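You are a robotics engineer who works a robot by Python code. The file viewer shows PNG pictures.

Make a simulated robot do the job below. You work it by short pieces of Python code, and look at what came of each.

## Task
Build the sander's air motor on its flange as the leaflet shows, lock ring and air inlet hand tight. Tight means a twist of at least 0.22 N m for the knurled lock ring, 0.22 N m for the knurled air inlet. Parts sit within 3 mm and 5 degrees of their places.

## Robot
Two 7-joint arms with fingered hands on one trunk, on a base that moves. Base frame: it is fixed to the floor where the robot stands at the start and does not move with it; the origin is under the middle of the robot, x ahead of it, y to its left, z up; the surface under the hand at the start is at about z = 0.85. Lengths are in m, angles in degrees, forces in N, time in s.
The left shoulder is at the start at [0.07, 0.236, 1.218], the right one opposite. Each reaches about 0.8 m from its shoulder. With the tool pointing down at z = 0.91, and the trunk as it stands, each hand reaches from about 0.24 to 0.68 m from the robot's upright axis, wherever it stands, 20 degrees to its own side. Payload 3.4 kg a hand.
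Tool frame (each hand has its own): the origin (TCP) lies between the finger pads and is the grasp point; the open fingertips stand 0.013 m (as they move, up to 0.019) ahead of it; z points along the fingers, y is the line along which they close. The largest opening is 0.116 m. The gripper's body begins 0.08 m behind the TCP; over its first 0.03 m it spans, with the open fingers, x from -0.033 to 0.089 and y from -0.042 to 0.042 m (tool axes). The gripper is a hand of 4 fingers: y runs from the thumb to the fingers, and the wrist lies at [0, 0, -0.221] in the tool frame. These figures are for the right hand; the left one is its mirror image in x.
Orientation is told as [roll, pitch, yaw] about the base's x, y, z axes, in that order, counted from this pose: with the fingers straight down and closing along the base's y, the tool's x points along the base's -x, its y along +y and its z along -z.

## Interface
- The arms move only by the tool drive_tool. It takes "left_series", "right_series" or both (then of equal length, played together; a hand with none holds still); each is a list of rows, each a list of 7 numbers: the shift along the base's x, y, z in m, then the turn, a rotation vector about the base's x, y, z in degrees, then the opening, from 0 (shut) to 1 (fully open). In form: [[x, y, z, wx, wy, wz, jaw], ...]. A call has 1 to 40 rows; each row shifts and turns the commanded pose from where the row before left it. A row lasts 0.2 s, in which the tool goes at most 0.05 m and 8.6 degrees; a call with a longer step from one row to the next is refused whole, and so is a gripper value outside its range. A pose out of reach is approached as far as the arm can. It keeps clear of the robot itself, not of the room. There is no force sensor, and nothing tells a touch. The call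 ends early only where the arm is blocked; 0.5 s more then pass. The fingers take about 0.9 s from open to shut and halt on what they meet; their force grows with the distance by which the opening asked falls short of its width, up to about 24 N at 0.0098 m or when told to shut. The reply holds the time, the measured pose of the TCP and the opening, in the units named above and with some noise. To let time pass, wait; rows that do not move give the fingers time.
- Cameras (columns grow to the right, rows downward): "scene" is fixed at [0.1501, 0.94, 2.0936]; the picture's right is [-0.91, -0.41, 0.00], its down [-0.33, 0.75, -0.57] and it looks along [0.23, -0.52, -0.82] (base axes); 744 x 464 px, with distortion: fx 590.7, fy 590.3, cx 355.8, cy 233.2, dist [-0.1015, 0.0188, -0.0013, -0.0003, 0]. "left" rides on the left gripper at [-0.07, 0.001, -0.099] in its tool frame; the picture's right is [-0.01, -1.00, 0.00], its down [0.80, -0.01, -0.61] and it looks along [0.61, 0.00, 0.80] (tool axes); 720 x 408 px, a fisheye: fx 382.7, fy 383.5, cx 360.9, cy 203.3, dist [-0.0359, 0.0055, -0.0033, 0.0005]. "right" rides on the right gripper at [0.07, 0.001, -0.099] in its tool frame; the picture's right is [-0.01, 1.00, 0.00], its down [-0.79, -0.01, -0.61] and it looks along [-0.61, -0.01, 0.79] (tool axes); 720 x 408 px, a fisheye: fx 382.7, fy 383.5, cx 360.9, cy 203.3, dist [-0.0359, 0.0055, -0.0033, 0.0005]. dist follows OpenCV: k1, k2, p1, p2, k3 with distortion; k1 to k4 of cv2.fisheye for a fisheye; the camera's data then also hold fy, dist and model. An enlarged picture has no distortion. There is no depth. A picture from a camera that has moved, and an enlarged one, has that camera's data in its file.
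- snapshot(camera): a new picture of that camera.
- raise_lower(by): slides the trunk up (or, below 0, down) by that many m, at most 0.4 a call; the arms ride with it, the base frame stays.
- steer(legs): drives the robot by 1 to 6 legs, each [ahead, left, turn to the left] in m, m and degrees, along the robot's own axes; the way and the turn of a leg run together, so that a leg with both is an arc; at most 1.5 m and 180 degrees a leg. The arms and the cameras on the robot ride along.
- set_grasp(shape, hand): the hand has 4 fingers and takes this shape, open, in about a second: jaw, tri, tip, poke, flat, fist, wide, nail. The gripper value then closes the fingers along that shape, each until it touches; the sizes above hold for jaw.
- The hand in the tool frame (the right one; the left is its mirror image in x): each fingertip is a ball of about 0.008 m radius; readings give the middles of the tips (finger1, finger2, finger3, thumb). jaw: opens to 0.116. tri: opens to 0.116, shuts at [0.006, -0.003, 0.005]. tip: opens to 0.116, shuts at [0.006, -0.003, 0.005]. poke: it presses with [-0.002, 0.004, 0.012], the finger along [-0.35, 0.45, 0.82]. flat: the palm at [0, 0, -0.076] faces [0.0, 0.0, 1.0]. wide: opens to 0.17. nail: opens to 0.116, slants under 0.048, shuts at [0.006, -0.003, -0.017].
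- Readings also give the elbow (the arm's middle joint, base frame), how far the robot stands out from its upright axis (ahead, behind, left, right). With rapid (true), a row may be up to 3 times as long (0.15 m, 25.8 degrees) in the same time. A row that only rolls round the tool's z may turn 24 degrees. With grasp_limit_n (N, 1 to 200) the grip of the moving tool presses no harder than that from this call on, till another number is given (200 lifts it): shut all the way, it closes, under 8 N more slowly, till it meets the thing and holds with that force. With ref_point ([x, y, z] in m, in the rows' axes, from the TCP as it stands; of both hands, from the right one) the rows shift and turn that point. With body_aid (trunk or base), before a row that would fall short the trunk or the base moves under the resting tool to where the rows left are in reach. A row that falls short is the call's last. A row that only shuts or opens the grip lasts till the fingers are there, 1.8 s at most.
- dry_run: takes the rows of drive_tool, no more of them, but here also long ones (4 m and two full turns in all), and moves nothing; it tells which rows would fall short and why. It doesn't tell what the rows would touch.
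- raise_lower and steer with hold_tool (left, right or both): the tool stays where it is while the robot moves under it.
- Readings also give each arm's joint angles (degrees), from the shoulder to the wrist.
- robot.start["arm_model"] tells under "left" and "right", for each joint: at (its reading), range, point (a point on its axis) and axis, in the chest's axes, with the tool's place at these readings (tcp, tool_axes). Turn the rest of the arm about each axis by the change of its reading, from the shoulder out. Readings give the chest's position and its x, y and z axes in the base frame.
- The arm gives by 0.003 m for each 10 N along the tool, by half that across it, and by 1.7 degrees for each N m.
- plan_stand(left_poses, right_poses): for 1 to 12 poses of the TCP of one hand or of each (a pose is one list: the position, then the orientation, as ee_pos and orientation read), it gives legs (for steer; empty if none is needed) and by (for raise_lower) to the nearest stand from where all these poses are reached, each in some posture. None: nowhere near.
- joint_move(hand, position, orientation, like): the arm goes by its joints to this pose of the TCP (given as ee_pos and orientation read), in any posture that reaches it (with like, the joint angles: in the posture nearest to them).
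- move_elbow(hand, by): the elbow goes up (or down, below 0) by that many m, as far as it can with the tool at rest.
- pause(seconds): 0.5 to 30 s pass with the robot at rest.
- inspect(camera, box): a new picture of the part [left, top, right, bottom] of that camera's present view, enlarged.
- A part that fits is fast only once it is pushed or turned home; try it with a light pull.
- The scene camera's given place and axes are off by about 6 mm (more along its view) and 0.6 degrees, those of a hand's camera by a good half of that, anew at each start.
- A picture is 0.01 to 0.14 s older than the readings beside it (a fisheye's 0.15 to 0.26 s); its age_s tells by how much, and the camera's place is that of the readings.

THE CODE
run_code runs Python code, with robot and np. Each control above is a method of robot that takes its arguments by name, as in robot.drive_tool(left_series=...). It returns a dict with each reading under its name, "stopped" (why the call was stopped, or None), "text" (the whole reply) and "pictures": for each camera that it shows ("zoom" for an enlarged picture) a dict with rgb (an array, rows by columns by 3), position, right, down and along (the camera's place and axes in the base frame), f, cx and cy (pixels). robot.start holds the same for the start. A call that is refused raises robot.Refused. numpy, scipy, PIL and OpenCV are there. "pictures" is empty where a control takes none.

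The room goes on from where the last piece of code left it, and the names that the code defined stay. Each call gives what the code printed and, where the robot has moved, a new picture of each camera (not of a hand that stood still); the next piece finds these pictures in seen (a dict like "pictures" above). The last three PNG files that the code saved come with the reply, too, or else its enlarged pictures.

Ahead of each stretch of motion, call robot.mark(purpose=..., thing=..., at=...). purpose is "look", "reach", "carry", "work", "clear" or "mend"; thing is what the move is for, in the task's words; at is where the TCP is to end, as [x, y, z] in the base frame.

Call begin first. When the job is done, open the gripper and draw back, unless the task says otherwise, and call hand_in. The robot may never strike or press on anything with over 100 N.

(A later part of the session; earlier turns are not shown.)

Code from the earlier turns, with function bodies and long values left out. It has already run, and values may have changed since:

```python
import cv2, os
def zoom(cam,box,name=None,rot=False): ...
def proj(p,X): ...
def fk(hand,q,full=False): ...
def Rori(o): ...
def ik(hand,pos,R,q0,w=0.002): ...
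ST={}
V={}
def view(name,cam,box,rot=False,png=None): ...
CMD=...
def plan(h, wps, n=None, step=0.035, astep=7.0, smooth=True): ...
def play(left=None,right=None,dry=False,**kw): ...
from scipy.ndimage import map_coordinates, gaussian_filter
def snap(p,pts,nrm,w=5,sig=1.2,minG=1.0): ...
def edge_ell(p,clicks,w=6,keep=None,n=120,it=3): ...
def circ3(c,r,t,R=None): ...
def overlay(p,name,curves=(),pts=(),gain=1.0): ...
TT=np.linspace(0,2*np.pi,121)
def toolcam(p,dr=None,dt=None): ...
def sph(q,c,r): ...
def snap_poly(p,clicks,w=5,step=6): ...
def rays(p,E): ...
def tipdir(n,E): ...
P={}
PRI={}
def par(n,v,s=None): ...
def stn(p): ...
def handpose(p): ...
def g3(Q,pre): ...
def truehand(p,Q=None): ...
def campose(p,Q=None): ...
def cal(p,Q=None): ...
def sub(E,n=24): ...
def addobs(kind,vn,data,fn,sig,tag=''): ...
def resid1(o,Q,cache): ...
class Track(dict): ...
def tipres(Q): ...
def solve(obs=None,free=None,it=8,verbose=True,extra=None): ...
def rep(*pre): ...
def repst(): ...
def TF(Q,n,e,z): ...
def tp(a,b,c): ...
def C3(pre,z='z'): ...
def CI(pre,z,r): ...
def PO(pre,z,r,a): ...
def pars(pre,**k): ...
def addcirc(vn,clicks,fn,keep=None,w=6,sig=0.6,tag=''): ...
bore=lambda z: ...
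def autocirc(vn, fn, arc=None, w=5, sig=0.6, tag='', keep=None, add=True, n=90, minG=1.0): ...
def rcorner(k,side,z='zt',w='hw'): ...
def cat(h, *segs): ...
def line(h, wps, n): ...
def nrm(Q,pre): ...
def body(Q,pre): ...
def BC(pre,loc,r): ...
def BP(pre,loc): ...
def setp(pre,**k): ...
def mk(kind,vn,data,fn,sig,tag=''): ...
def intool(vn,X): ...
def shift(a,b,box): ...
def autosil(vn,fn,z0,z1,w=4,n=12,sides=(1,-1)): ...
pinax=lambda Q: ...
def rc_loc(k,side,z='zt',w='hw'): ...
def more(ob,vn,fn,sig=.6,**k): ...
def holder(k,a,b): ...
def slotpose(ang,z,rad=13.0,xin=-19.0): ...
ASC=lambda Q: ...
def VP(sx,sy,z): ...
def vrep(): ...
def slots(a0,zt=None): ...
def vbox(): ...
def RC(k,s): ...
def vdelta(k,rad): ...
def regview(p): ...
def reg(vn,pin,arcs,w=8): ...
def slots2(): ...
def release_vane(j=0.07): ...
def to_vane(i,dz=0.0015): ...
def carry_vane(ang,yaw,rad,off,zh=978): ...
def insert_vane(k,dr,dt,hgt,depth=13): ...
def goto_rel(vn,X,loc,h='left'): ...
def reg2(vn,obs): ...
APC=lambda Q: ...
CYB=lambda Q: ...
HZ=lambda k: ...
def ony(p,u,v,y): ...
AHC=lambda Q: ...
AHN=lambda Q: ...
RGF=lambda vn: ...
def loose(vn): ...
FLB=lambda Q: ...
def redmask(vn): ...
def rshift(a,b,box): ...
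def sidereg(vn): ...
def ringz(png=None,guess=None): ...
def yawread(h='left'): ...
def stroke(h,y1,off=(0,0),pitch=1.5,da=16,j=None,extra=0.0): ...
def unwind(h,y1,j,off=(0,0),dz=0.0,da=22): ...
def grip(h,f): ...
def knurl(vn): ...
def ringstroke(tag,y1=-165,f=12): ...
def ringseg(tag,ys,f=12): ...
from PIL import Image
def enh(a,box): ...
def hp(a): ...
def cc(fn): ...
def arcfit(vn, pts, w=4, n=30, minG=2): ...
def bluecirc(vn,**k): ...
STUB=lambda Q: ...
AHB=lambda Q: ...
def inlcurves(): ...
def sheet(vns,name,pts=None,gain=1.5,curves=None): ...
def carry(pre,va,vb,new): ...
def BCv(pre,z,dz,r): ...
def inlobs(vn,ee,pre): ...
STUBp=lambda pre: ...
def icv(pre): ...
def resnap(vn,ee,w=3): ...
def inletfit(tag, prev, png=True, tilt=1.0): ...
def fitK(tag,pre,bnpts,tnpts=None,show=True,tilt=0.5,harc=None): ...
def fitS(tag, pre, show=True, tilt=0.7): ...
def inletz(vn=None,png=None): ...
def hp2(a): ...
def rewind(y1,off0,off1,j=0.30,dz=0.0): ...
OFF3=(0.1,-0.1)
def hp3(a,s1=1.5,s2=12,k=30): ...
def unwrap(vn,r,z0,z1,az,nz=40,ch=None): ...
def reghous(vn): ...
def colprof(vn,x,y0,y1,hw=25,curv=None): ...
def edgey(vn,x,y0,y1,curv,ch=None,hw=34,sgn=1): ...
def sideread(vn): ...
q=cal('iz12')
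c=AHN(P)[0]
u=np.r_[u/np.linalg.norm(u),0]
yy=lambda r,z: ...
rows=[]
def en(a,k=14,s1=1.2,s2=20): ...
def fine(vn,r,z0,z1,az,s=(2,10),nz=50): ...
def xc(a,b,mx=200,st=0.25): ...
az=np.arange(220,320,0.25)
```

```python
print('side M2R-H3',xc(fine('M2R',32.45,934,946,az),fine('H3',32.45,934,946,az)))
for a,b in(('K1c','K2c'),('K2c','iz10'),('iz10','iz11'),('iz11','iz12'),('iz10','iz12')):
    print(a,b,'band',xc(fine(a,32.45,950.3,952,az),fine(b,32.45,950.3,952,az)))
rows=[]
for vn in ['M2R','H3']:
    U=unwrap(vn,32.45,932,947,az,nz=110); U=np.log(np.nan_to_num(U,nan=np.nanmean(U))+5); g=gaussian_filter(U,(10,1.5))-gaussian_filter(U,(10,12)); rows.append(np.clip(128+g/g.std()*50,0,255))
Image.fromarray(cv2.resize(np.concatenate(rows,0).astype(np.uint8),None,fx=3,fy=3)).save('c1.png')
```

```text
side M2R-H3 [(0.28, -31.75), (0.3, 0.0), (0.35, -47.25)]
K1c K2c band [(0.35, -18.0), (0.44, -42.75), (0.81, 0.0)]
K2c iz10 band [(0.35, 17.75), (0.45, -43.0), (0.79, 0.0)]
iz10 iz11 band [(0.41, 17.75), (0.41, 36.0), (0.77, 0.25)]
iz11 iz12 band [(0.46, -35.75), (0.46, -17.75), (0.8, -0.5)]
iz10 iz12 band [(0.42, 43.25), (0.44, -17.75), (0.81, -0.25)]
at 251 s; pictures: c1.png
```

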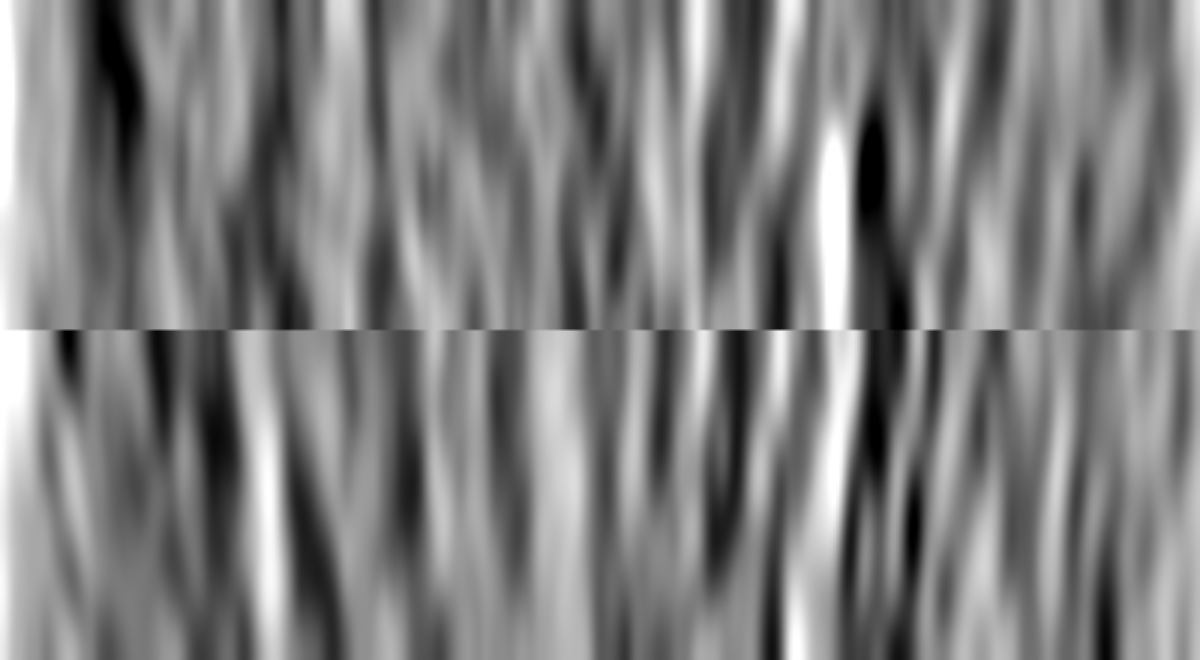

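```python
def tex(vn,az,z0=956,z1=968,r=19.85):
    U=unwrap(vn,r,z0,z1,az,nz=60); U=np.log(np.nan_to_num(U,nan=np.nanmean(U))+5); return gaussian_filter(U,(2,2))-gaussian_filter(U,(10,8))
az=np.arange(205,335,0.5)
A=tex('iz10',az)[8:-8]; B=tex('iz12',az)[8:-8]; A-=A.mean(1,keepdims=True); B-=B.mean(1,keepdims=True)
cs=[(round(float(np.corrcoef(A[:,max(0,-k):A.shape[1]-max(0,k)].ravel(),B[:,max(0,k):A.shape[1]-max(0,-k)].ravel())[0,1]),2),k*0.5) for k in range(-200,201)]
print(sorted(cs)[-8:])
ims=[]
for k in ['K3a','K5a','K6a']:
    ims.append(en(V[k]['rgb'],k=25,s1=1.0,s2=8)[20:620,130:590])
Image.fromarray(np.concatenate(ims,1)).save('c1.png')
view('K6t','left',[310,150,405,245],png='c2.png')
print(ST['left_fingertips'])
```

```text
[(0.19, 47.0), (0.19, 49.5), (0.19, 50.0), (0.19, 100.0), (0.2, 47.5), (0.2, 48.0), (0.2, 48.5), (0.2, 49.0)]
[[-0.0182, 0.0107, 0.0043], [0.0192, 0.0105, 0.0026], [0.0191, -0.0113, 0.0034], [-0.0203, -0.0092, 0.0029]]
at 251 s; pictures: c1.png, c2.png
```

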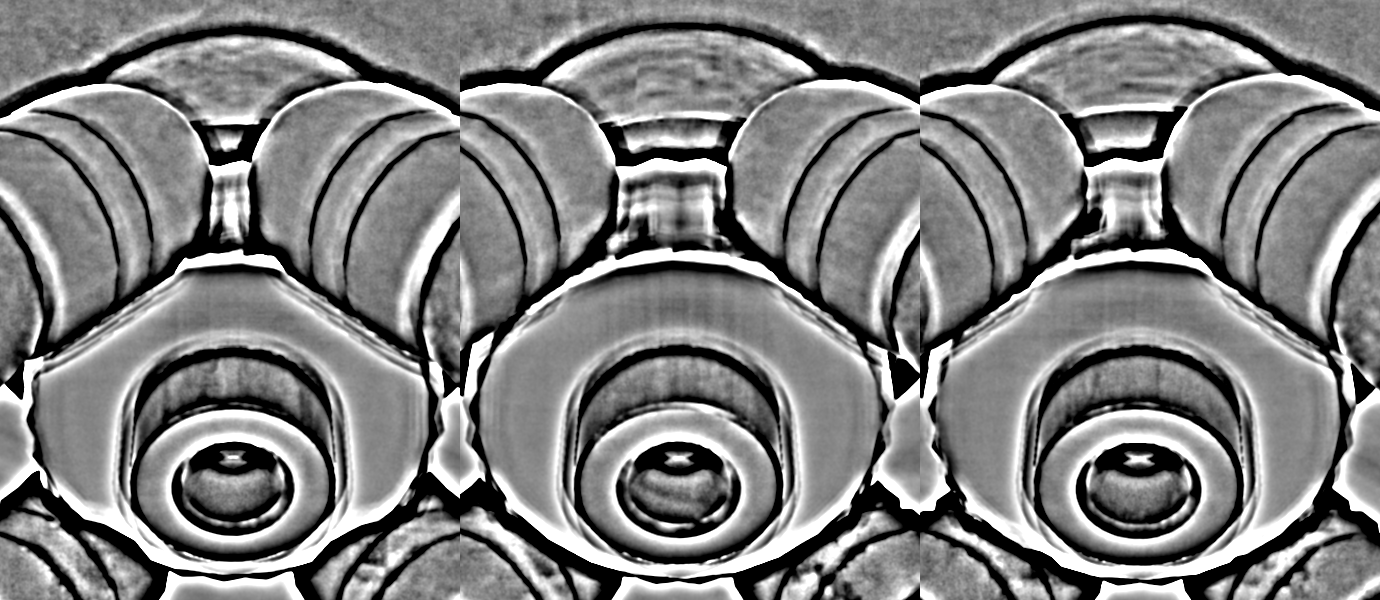

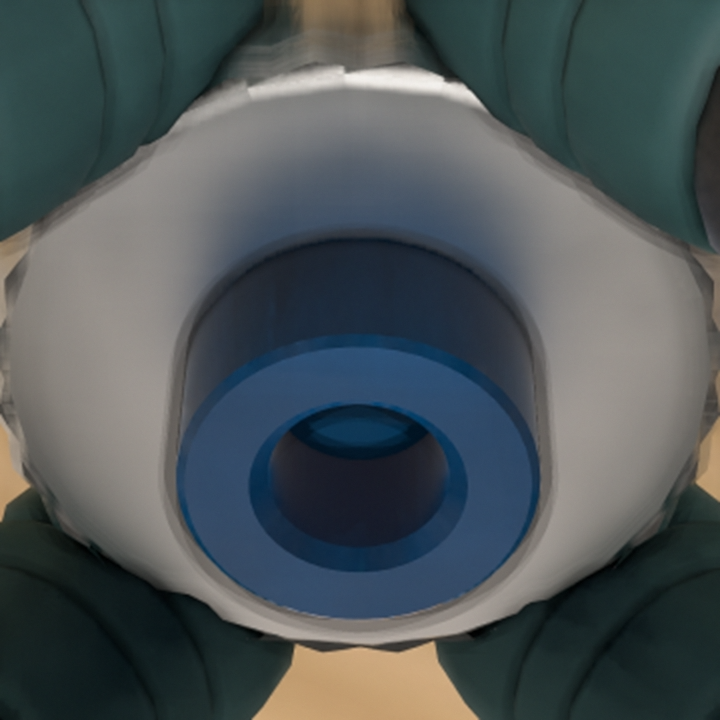

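```python
def crop(k,box,g=1.0,f=3):
    a=V[k]['rgb'][box[1]:box[3],box[0]:box[2]]; return cv2.resize(np.clip(a*g,0,255).astype(np.uint8),None,fx=f,fy=f,interpolation=cv2.INTER_CUBIC)
Image.fromarray(np.concatenate([np.concatenate([crop(k,(230,240,460,320)),crop(k,(230,545,460,625))],1) for k in('K4a','K5a','K6a','K3a')],0)).save('c1.png')
def en2(a):
    r=a[...,2].astype(float); g=gaussian_filter(r,(4,1.0))-gaussian_filter(r,(4,7)); return np.clip(128+g*70,0,255).astype(np.uint8)
Image.fromarray(np.concatenate([cv2.resize(en2(V[k]['rgb'])[360:450,240:470],None,fx=3,fy=3) for k in('K4a','K5a','K6a')],0)).save('c2.png')
```

```text
at 251 s; pictures: c1.png, c2.png
```

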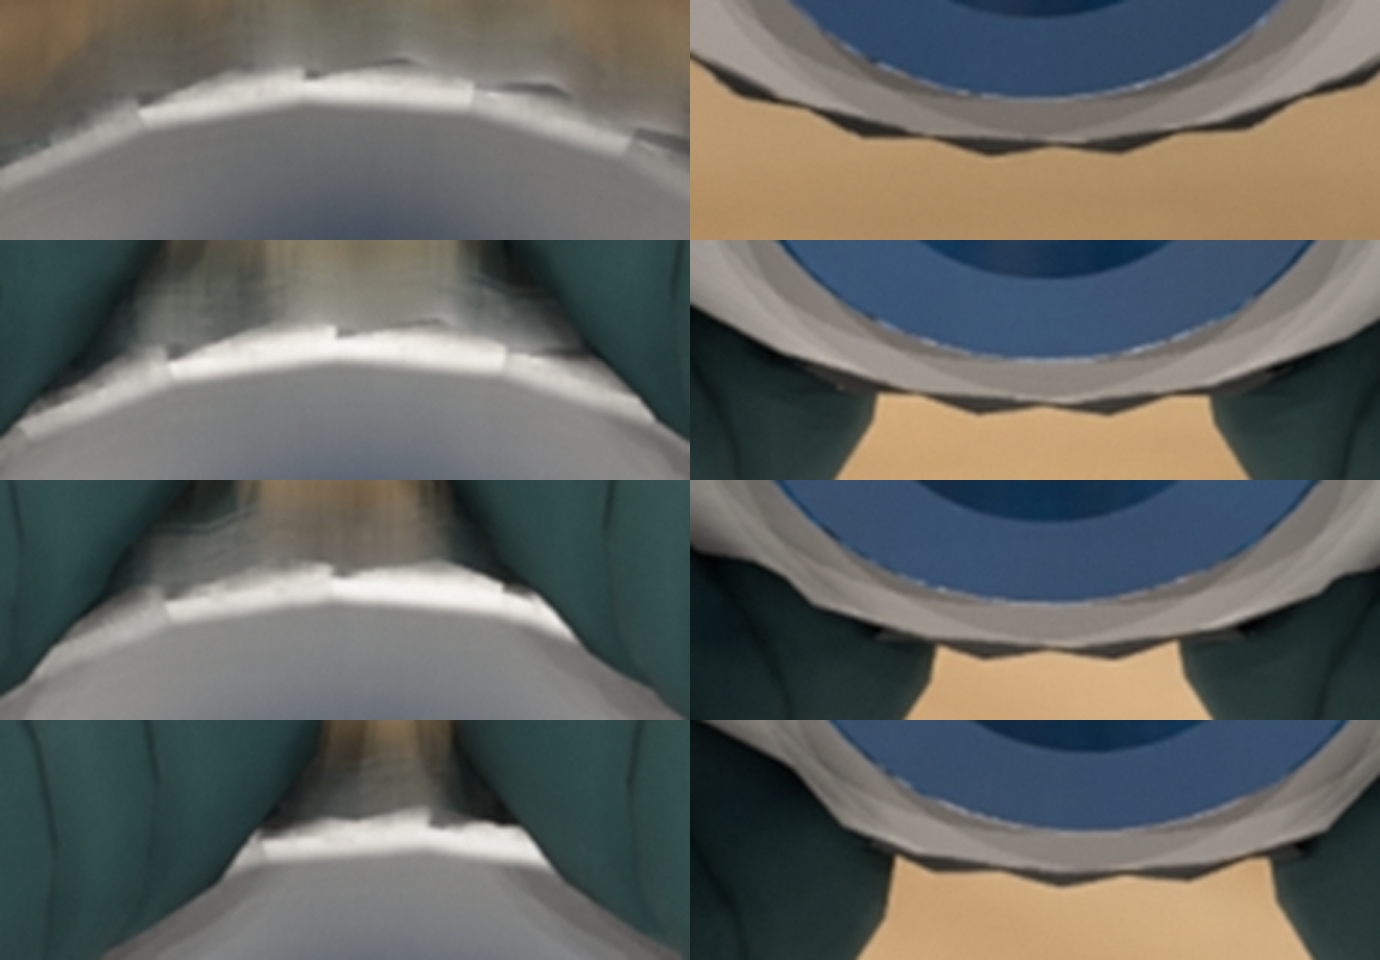

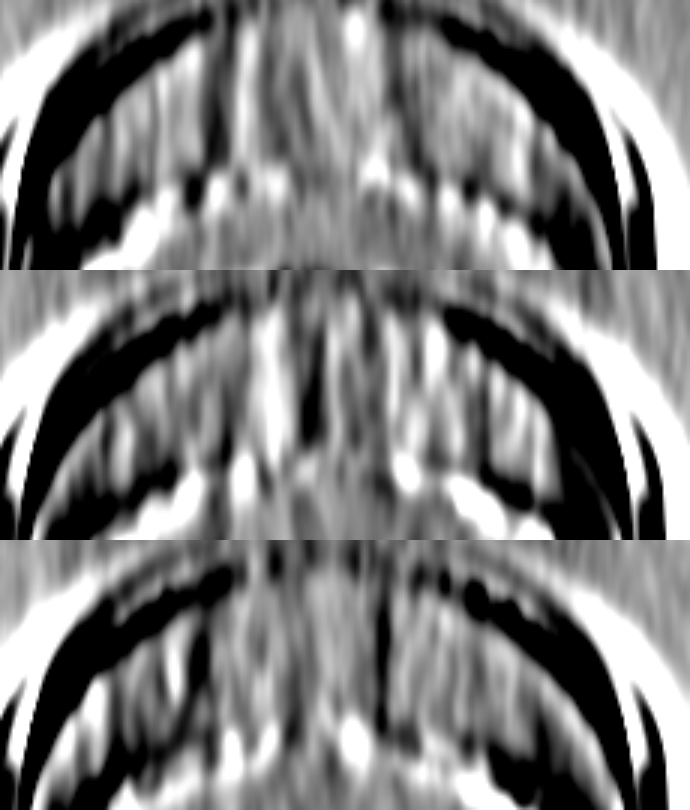

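```python
reghous('J1R'); reghous('I5R')
ks=['J1R','K1c','K2c','iz10','iz11','iz12']
az=np.arange(195,345,0.25); rows=[]; T={}
for vn in ks:
    U=unwrap(vn,32.45,940,952.3,az,nz=100); m=np.isnan(U); U=np.log(np.nan_to_num(U,nan=np.nanmean(U))+5); g=gaussian_filter(U,(3,1.5))-gaussian_filter(U,(3,10)); g[m]=0; T[vn]=g; rows.append(np.clip(128+g*3500,0,255)); rows.append(np.zeros((3,len(az))))
Image.fromarray(cv2.resize(np.concatenate(rows,0).astype(np.uint8),None,fx=2.3,fy=1.7)).save('c1.png')
for a,b in zip(ks[:-1],ks[1:]):
    out=[]
    for (z0,z1,a0,a1) in((25,62,205,240),(25,62,300,335),(84,96,215,250),(84,96,250,290),(84,96,290,325)):
        i=(az>=a0)&(az<a1); out.append(max(round(float(np.corrcoef(T[a][z0:z1][:,i].ravel(),np.roll(T[b],k,1)[z0:z1][:,i].ravel())[0,1]),2) for k in range(-4,5)))
    print(a,b,out)
```

```text
J1R K1c [0.51, 0.5, 0.39, 0.27, 0.56]
K1c K2c [0.52, 0.37, 0.19, 0.84, 0.77]
K2c iz10 [0.69, 0.23, 0.49, 0.77, 0.66]
iz10 iz11 [0.67, 0.58, 0.75, 0.58, 0.77]
iz11 iz12 [0.56, 0.33, 0.59, 0.7, 0.78]
at 251 s; pictures: c1.png
```

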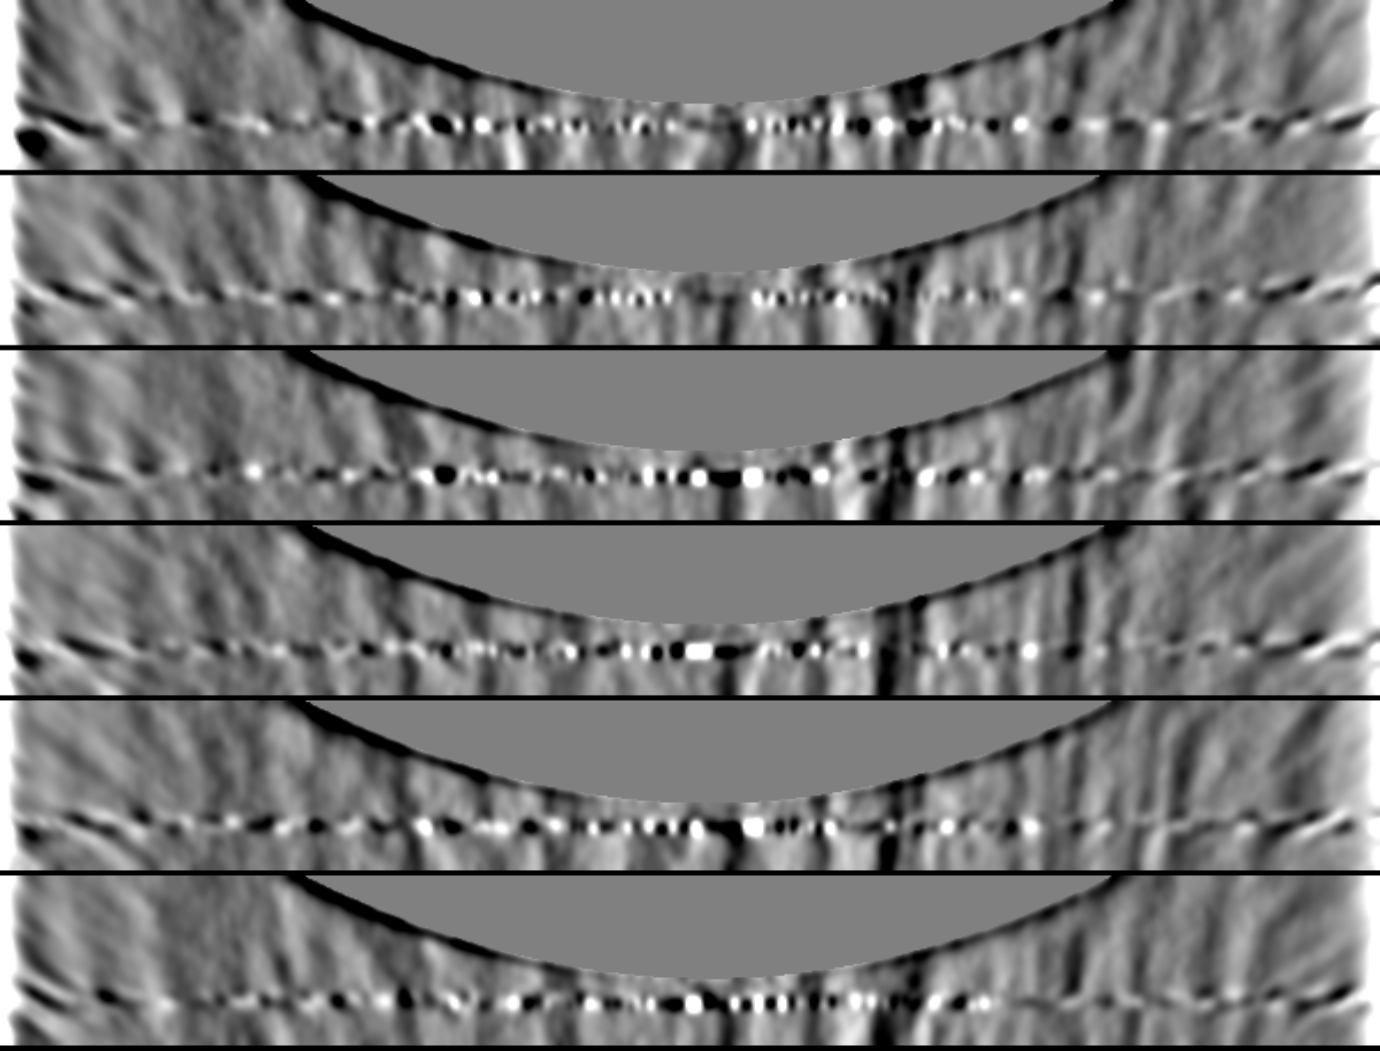

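```python
rep('rg.')
pr=robot.snapshot(camera='right')['pictures']['right']
p1=zoom('right',[110,95,200,185]); p2=zoom('right',[45,260,135,325]); p3=zoom('left',[255,275,330,355]); p4=zoom('left',[20,265,95,355])
def sq(p): 
    a=p['rgb']; o=np.zeros((720,720,3),np.uint8); a=a[:720,:720]; o[:a.shape[0],:a.shape[1]]=a; return o
Image.fromarray(np.concatenate([np.rot90(sq(p1),-1),np.rot90(sq(p3),2)],1)).save('c1.png')
Image.fromarray(np.concatenate([np.rot90(sq(p2),-1),np.rot90(sq(p4),2)],1)).save('c2.png')
```

```text
rg.x=720.88(0.43)  rg.y=420.99(0.38)  rg.z=864.94(0.25)  rg.r=39.83(0.07)  rg.ri=34.13(0.08)  rg.zb=849.87(0.23)  rg.rl=33.54(0.10)  rg.zl=860.60(0.33)  rg.zc=865.30(0.26)
at 251 s; pictures: c1.png, c2.png
```

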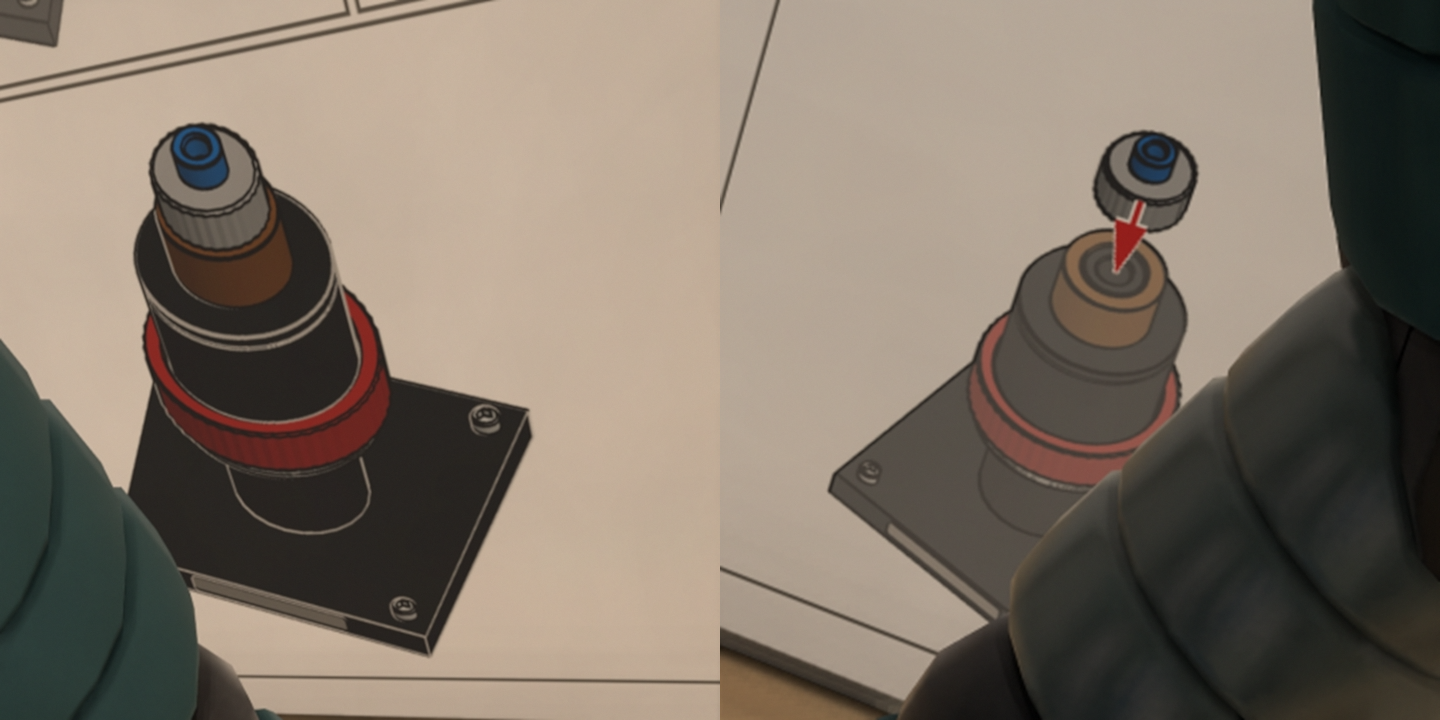

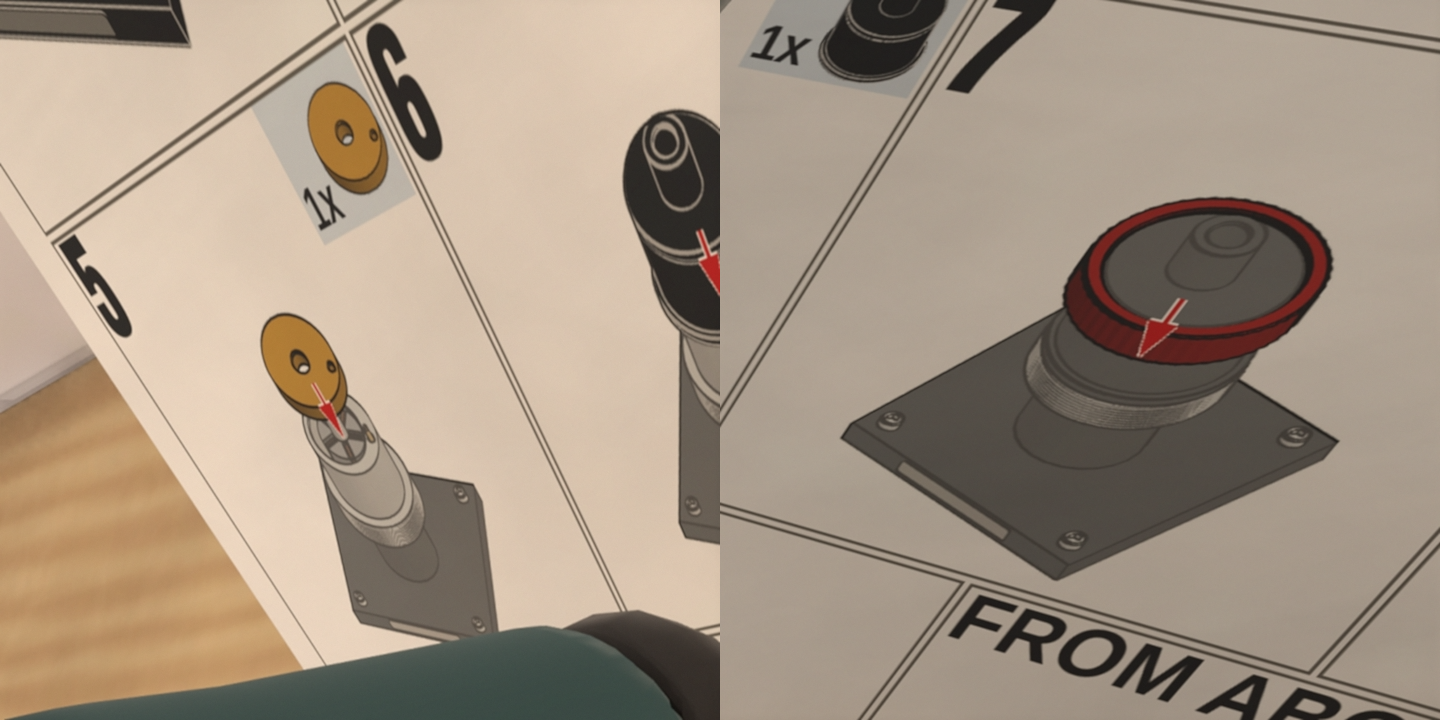

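```python
view('iz13','right',[318,288,412,382]); reghous('iz13')
robot.mark(purpose='work',thing='air inlet',at=[float(x) for x in CMD['left']['p']])
r=play(stroke('left',-173,OFF3,pitch=1.5,da=8)); yawread()
view('iz14','right',[318,288,412,382]); reghous('iz14'); view('K7a','left',[275,95,445,265])
def sleeveturn(a,b,mx=100):
    az=np.arange(215,325,0.5)
    A=tex(a,az)[8:-8]; B=tex(b,az)[8:-8]; A-=A.mean(1,keepdims=True); B-=B.mean(1,keepdims=True)
    cs=[(round(float(np.corrcoef(A[:,max(0,-k):A.shape[1]-max(0,k)].ravel(),B[:,max(0,k):A.shape[1]-max(0,-k)].ravel())[0,1]),2),k*0.5) for k in range(-mx,mx+1)]
    print(a,b,'sleeve turned',sorted(cs)[-3:])
sleeveturn('iz12','iz13'); sleeveturn('iz13','iz14'); sideread('iz13'); sideread('iz14')
Image.fromarray(np.concatenate([en(V[k]['rgb'])[60:470] for k in('iz13','iz14')],1)).save('c1.png')
Image.fromarray(np.concatenate([np.concatenate([crop(k,(230,240,460,320)),crop(k,(230,545,460,625))],1) for k in('K6a','K7a')],0)).save('c2.png')
```

```text
left [0.4425, 0.1583, 0.9855] [0.2, -0.5, -172.8] gap 0.0122 q [86.0, 33.6, -88.2, 128.8, -92.6, 91.6, -167.7] t 252.4
   tips [[-0.0182, 0.0107, 0.0043], [0.0192, 0.0105, 0.0026], [0.0191, -0.0113, 0.0034], [-0.0203, -0.0092, 0.0029]] chest [0.13, 0.0991, 1.2164]
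   cmd [0.4433 0.1567 0.9892] [   0.    0. -173.] err mm [-0.8  1.6 -3.7]
["left joints allow a turn about the tool's z of: [0.0, -340.0]"]
orientation - command (deg) [-0.09  0.29  0.06]
iz12 iz13 sleeve turned [(0.97, -0.5), (0.98, 0.5), (0.99, 0.0)]
iz13 iz14 sleeve turned [(0.86, -1.5), (0.87, -0.5), (0.89, -1.0)]
iz13 x 364.2 seam 12.50 sleeve bottom 111.75 top 252.25 | inlet bottom 287.25 top 406.00 | bottom-seam 274.75 top-seam 393.50
iz14 x 362.7 seam 12.50 sleeve bottom 111.75 top 252.25 | inlet bottom 287.00 top 405.50 | bottom-seam 274.50 top-seam 393.00
at 252 s; pictures: scene, left, c1.png, c2.png
```

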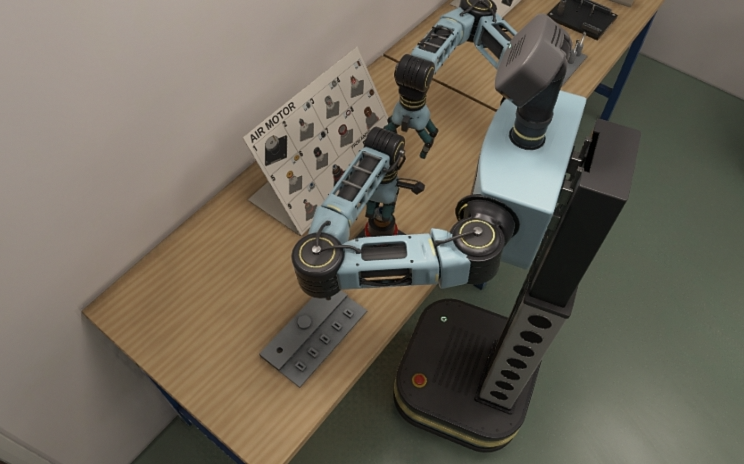

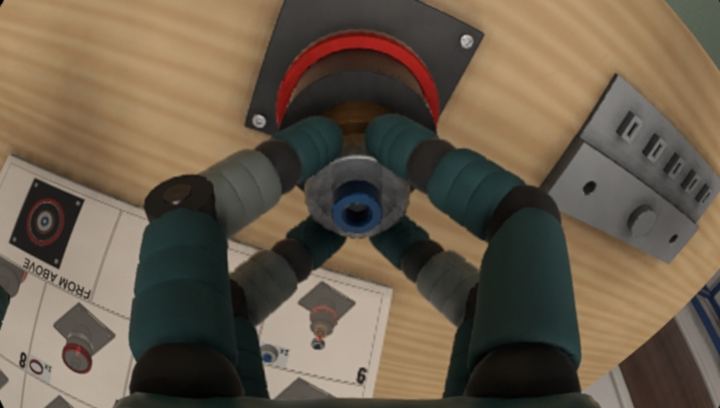

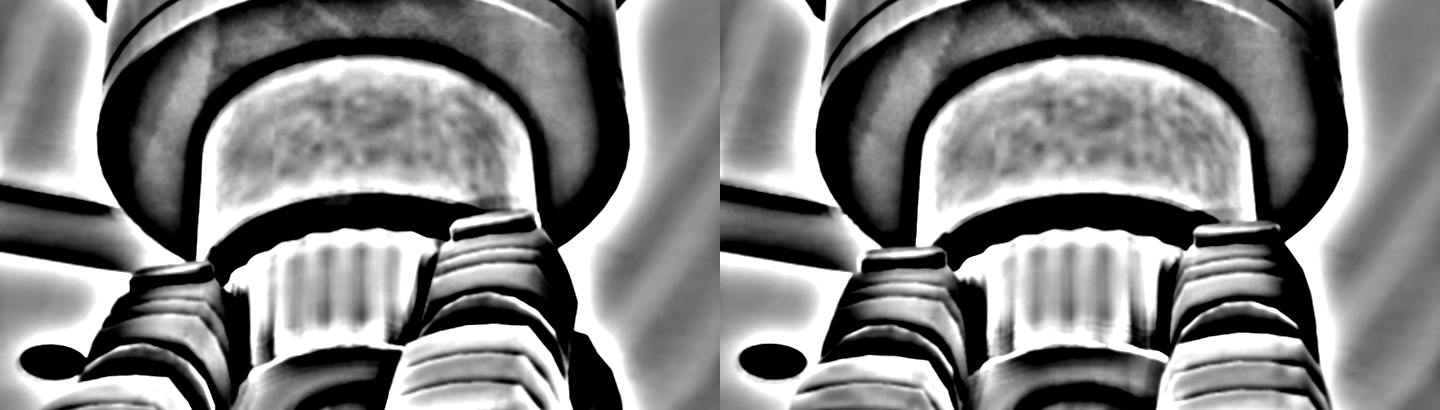

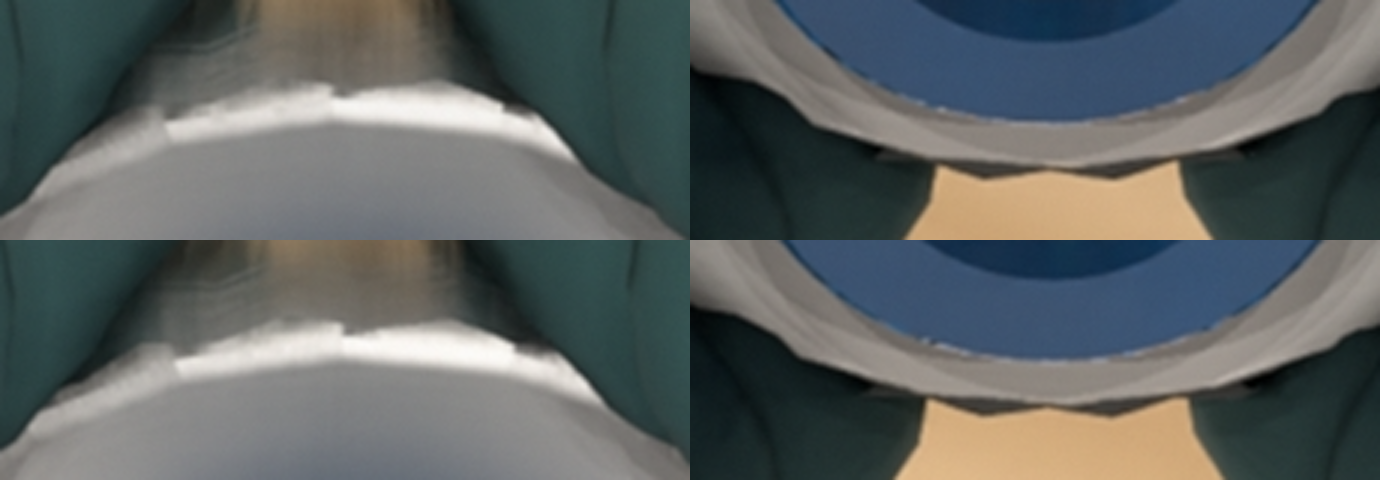

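```python
def edgex(vn,y,x0,x1,ch,sgn,hw=4,slope=0):
    a=V[vn]['rgb'].astype(float); xs=np.arange(x0,x1,0.25)
    pr=np.mean([np.stack([map_coordinates(a[...,k],[np.full(len(xs),y+d),xs+slope*d],order=1) for k in range(3)],1) for d in range(-hw,hw+1)],0)
    g=sgn*np.gradient(gaussian_filter(pr@np.array(ch,float),4)); return xs[np.argmax(g)]
for vn in ['J1R','K1c','K2c','iz10','iz11','iz12','iz13','iz14']:
    a=V[vn]['rgb'].astype(float).mean(2)[395:450,10:95]; m=a<0.6*np.median(a); yy_,xx_=np.nonzero(m)
    hl=edgex(vn,200,80,110,[1,1,1],-1); hr=edgex(vn,200,610,640,[1,1,1],1)
    wl=edgex(vn,92,92,115,[1,1,1],-1,3); wr=edgex(vn,92,600,625,[1,1,1],1,3)
    rl=edgex(vn,20,50,80,[0,1,1],-1,8,0.35); rr=edgex(vn,20,630,660,[0,1,1],1,8,-0.35)
    sl_=edgex(vn,225,178,210,[1,0,-1],1); sr=edgex(vn,225,510,545,[1,0,-1],-1)
    print(vn,'hole %.1f %.1f'%(xx_.mean()+10,yy_.mean()+395),'housing top %.1f'%((hl+hr)/2),'wall %.1f'%((wl+wr)/2),'ring %.1f'%((rl+rr)/2),'sleeve %.1f'%((sl_+sr)/2),'seam y %.1f'%edgey(vn,(hl+hr)/2,3,20,850), 'chest',V[vn]['st']['chest position'])
```

```text
J1R hole 52.5 420.9 housing top 358.9 wall 358.6 ring 353.8 sleeve 362.8 seam y 12.2 chest [0.1286, 0.0987, 1.2154]
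K1c hole 52.4 420.8 housing top 356.1 wall 356.1 ring 353.9 sleeve 353.2 seam y 13.8 chest [0.1287, 0.0984, 1.2154]
K2c hole 53.0 421.3 housing top 361.2 wall 360.6 ring 354.6 sleeve 357.9 seam y 12.8 chest [0.13, 0.0996, 1.2218]
iz10 hole 56.1 421.6 housing top 357.6 wall 357.4 ring 352.6 sleeve 354.6 seam y 13.5 chest [0.1295, 0.0996, 1.2218]
iz11 hole 51.8 421.0 housing top 359.0 wall 358.8 ring 353.1 sleeve 355.8 seam y 12.2 chest [0.1304, 0.0988, 1.218]
iz12 hole 56.9 421.9 housing top 362.9 wall 362.0 ring 355.4 sleeve 367.1 seam y 12.5 chest [0.13, 0.099, 1.2163]
iz13 hole 56.9 421.9 housing top 362.9 wall 362.0 ring 355.4 sleeve 367.1 seam y 12.8 chest [0.13, 0.099, 1.2163]
iz14 hole 52.9 420.9 housing top 361.2 wall 360.5 ring 354.1 sleeve 365.9 seam y 12.5 chest [0.13, 0.0991, 1.2164]
at 252 s; pictures: none, as the robot has not moved
```

```python
CH=np.array(ST['chest position']); CA=np.array(ST['chest axes']).T
def track(h,A):
    q=np.array(ST[h+'_joint angles']); out=[]
    for a in A:
        q,err=ik(h,CA.T@(a[:3]-CH),CA.T@Rori(a[3:6]),q,w=0.01); _,_,pts,_=fk(h,q,True); out.append((q,err,pts@CA.T+CH))
    return out
AX=np.array([0.4436,0.1578,0])
def sideposes(yaw,beta=20,zu=0.944,fwd=0.003):
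    o=[0,-(90-beta),yaw]; R=Rori(o); a=np.array([np.cos(np.radians(yaw)),np.sin(np.radians(yaw)),0])
    up=AX+a*fwd+[0,0,zu]; g=up-R@np.array([-0.019,0,0.005]); return g,g-R[:,2]*0.065,o
for yaw in(60,75.5,90):
    g,pre,o=sideposes(yaw); A=cat('right',([(pre,o,0.9)],dict(astep=8)),([(g,None,None)],{}))
    T=track('right',A); print(yaw,g.round(4),pre.round(3),len(A),'q',T[-1][0].round(0),'err',max(t[1] for t in T).round(2),'elbow',T[-1][2][3].round(3),'wrist',T[-1][2][5].round(3))
    r=play(right=A,dry=True); print(r['text'][:900])
```

```text
60 [0.4395 0.1507 0.9279] [0.409 0.098 0.95 ] 14 q [  4.  45. -62. 135.   0. -27. -66.] err 28.21 elbow [ 0.224 -0.313  1.005] wrist [ 0.335 -0.03   1.004]
right hand would fall short: row 5, 6, 7, 8, 9, 10, 11 (row 5: joint 4 at its end (1 is at the shoulder); short by 0.016 m and 8.0 degrees; another posture of the arm reaches the last pose; with body_aid the robot looks for a place from which the rows are in reach)
right fingertips at the last pose, as now bent (base frame): [[0.401, 0.17, 0.908], [0.408, 0.18, 0.944], [0.481, 0.138, 0.944], [0.475, 0.127, 0.908]]
right hand would fall short: row 5, 6, 7, 8, 9, 10, 11 (row 5: joint 4 at its end (1 is at the shoulder); short by 0.016 m and 8.0 degrees; another posture of the arm reaches the last pose; with body_aid the robot looks for a place from which the rows are in reach)
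right fingertips at the last pose, as now bent (base frame): [[0.401, 0.17, 0.908], [0.408, 0.18, 0.944], [0.481, 0.138, 0.944], [0.475, 0.127, 0.908]]
75.5 [0.4415 0.1499 0.9279] [0.426 0.091 0.95 ] 13 q [ 27.  52. -74. 129.  43. -16. -95.] err 2.56 elbow [ 0.29  -0.336  1.049] wrist [ 0.389 -0.052  1.004]
right hand would fall short: row 6 (row 6: joint 4 at its end (1 is at the shoulder); short by 0.008 m and 4.0 degrees; another posture of the arm reaches the last pose; with body_aid the robot looks for a place from which the rows are in reach)
right fingertips at the last pose, as now bent (base frame): [[0.399, 0.158, 0.908], [0.403, 0.17, 0.944], [0.484, 0.149, 0.944], [0.482, 0.137, 0.908]]
right hand would fall short: row 6 (row 6: joint 4 at its end (1 is at the shoulder); short by 0.008 m and 4.0 degrees; another posture of the arm reaches the last pose; with body_aid the robot looks for a place from which the rows are in reach)
right fingertips at the last pose, as now bent (base frame): [[0.399, 0.158, 0.908], [0.403, 0.17, 0.944], [0.484, 0.149, 0.944], [0.482, 0.137, 0.908]]
90 [0.4436 0.1496 0.9279] [0.444 0.089 0.95 ] 13 q [  43.   51.  -84.  121.  107.  -20. -153.] err 0.0 elbow [ 0.333 -0.333  1.076] wrist [ 0.443 -0.059  1.004]
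every row is in reach
every row is in reach
right fingertips at the last pose, as now bent (base frame): [[0.4, 0.147, 0.908], [0.401, 0.159, 0.944], [0.485, 0.159, 0.944], [0.486, 0.147, 0.908]]
at 252 s; pictures: scene
```

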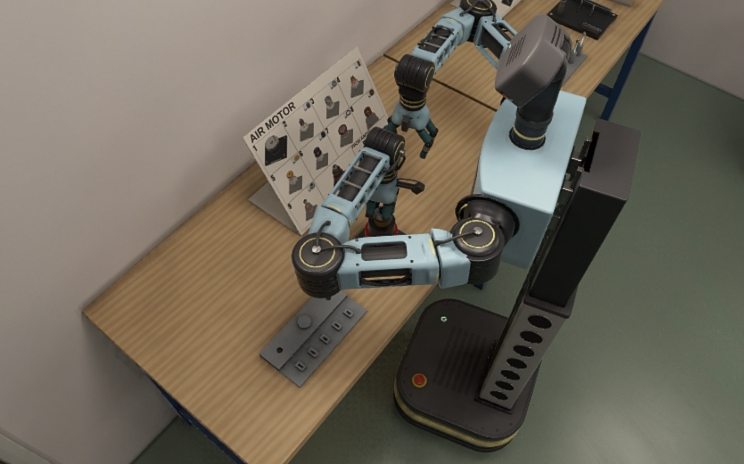

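```python
G,PRE,O=sideposes(91)
AL=rewind(160,OFF3,OFF3,dz=0.3)
AR=plan('right',[(PRE,O,0.92)],n=len(AL)-3,astep=8)
print(len(AL),len(AR),G,PRE)
r=play(AL,AR,dry=True)
if 'every row' in r['text']:
    robot.mark(purpose='reach',thing='housing (to hold it against the air inlet\'s twist)',at=[float(x) for x in G])
    r=play(AL,AR)
    view('R1','right',[270,110,470,310]); loose('R1')
    RT=lambda Q:(np.array([Q['fl.x'],Q['fl.y'],918.6]),39.85); RB=lambda Q:(np.array([Q['fl.x'],Q['fl.y'],903.6]),39.85); ST_=lambda Q:(C3('ah')(Q)+[0,0,18.76],19.85)
    overlay(cal('R1'),'c1.png',[cc(AHC),cc(RT),cc(RB),cc(ST_),cc(FLB)],gain=1.3)
```

```text
18 15 [0.4437 0.1496 0.9279] [0.4448 0.0885 0.9501]
every row is in reach
left [0.4418, 0.1575, 0.9861] [0.1, -0.2, 160.2] gap 0.0356 q [78.5, 33.2, -82.2, 128.8, -96.5, 97.1, 164.6] t 257.3
   tips [[-0.019, 0.026, 0.0041], [0.019, 0.0252, 0.0038], [0.0193, -0.0258, 0.0038], [-0.0188, -0.0248, 0.0035]] chest [0.1288, 0.0995, 1.2194]
   cmd [0.4433 0.1568 0.9895] [  0.   0. 160.] err mm [-1.5  0.7 -3.4]
right [0.4443, 0.0873, 0.9494] [-0.3, -70.0, 91.2] gap 0.1064 q [38.7, 64.1, -75.2, 125.9, 124.2, -27.5, -169.0] t 257.3
   tips [[0.0194, 0.0614, 0.0053], [-0.0193, 0.0609, 0.0034], [-0.0183, -0.0605, 0.0054], [0.0195, -0.0623, 0.0051]] chest [0.1288, 0.0995, 1.2194]
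   cmd [0.4448 0.0885 0.9501] [  0. -70.  91.] err mm [-0.5 -1.2 -0.7]
["left joints allow a turn about the tool's z of: [330.0, -10.0]", "right joints allow a turn about the tool's z of: [360.0, -10.0]"]
at 257 s; pictures: scene, right, left, c1.png
```

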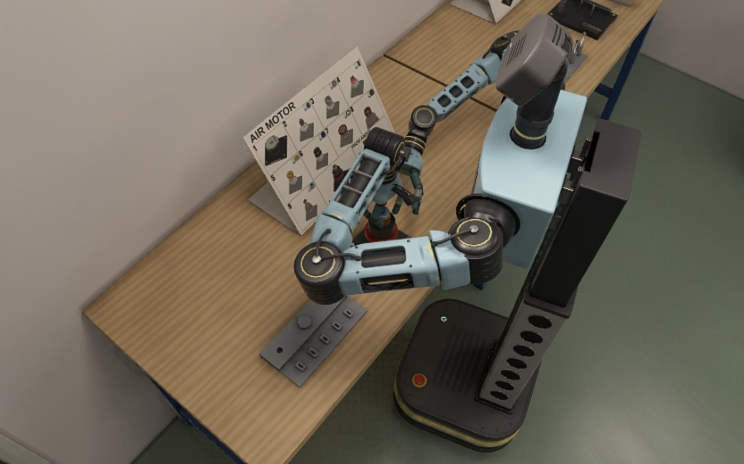

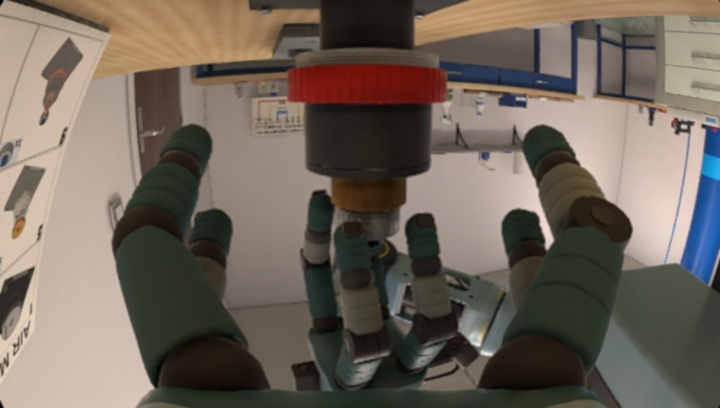

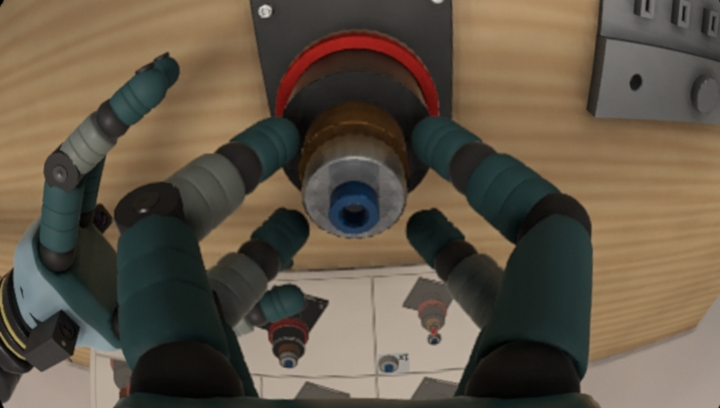

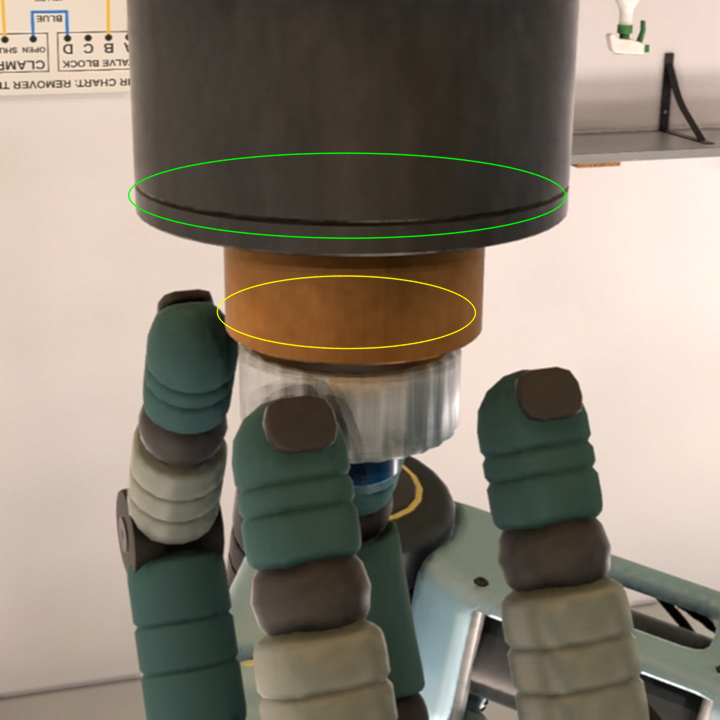

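```python
view('R2','right',[275,25,460,210]); view('R3','right',[330,180,405,240]); loose('R2'); loose('R3')
s=stn(V['R2']); PRI[s+'.tz']=(0,2.0)
E=arcfit('R1',[(140,221),(190,240),(260,250),(352,254),(450,250),(520,238),(564,219)],w=4)
solve([mk('circ','R1',E,lambda Q:(C3('ah')(Q)-[0,0,0.4],32.45),1.0),mk('sil','R1',np.r_[arcfit('R1',[(127,20),(130,100),(134,180)],n=8),arcfit('R1',[(578,20),(574,100),(570,180)],n=8)],lambda Q:(C3('ah')(Q),32.45,np.array([0,0,1.])),1.0)],free=[s+'.t']); rep(s+'.t')
t,R=truehand(V['R2']); print('true-cmd',(t-CMD['right']['p'])*1000)
overlay(cal('R2'),'c1.png',[cc(AHC),cc(RT),cc(RB),cc(ST_),cc(FLB)],gain=1.3)
a=np.array(Image.open('c1.png')); Image.fromarray(np.concatenate([a[::-1,::-1],V['R2']['rgb'][::-1,::-1]],1)).save('c1.png')
overlay(cal('R3'),'c2.png',[cc(ST_)]+[circ3((AHN(P)[0]+[0,0,g+0.7])/1000,0.01706,TT) for g in(0,1.8)]+[circ3((AHN(P)[0]+[0,0,1.8+13.9])/1000,0.01706,TT)],gain=1.1)
a=np.array(Image.open('c2.png')); Image.fromarray(np.concatenate([a[::-1,::-1],V['R3']['rgb'][::-1,::-1]],1)).save('c2.png')
```

```text
rms/sig 0.78 bad: []
r@0.4460,-0.0294,0.9204.tx=0.74(0.04)  r@0.4460,-0.0294,0.9204.ty=-2.62(0.24)  r@0.4460,-0.0294,0.9204.tz=-3.37(0.07)
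true-cmd [ 1.1051 -3.6184 -0.9929]
at 257 s; pictures: c1.png, c2.png
```

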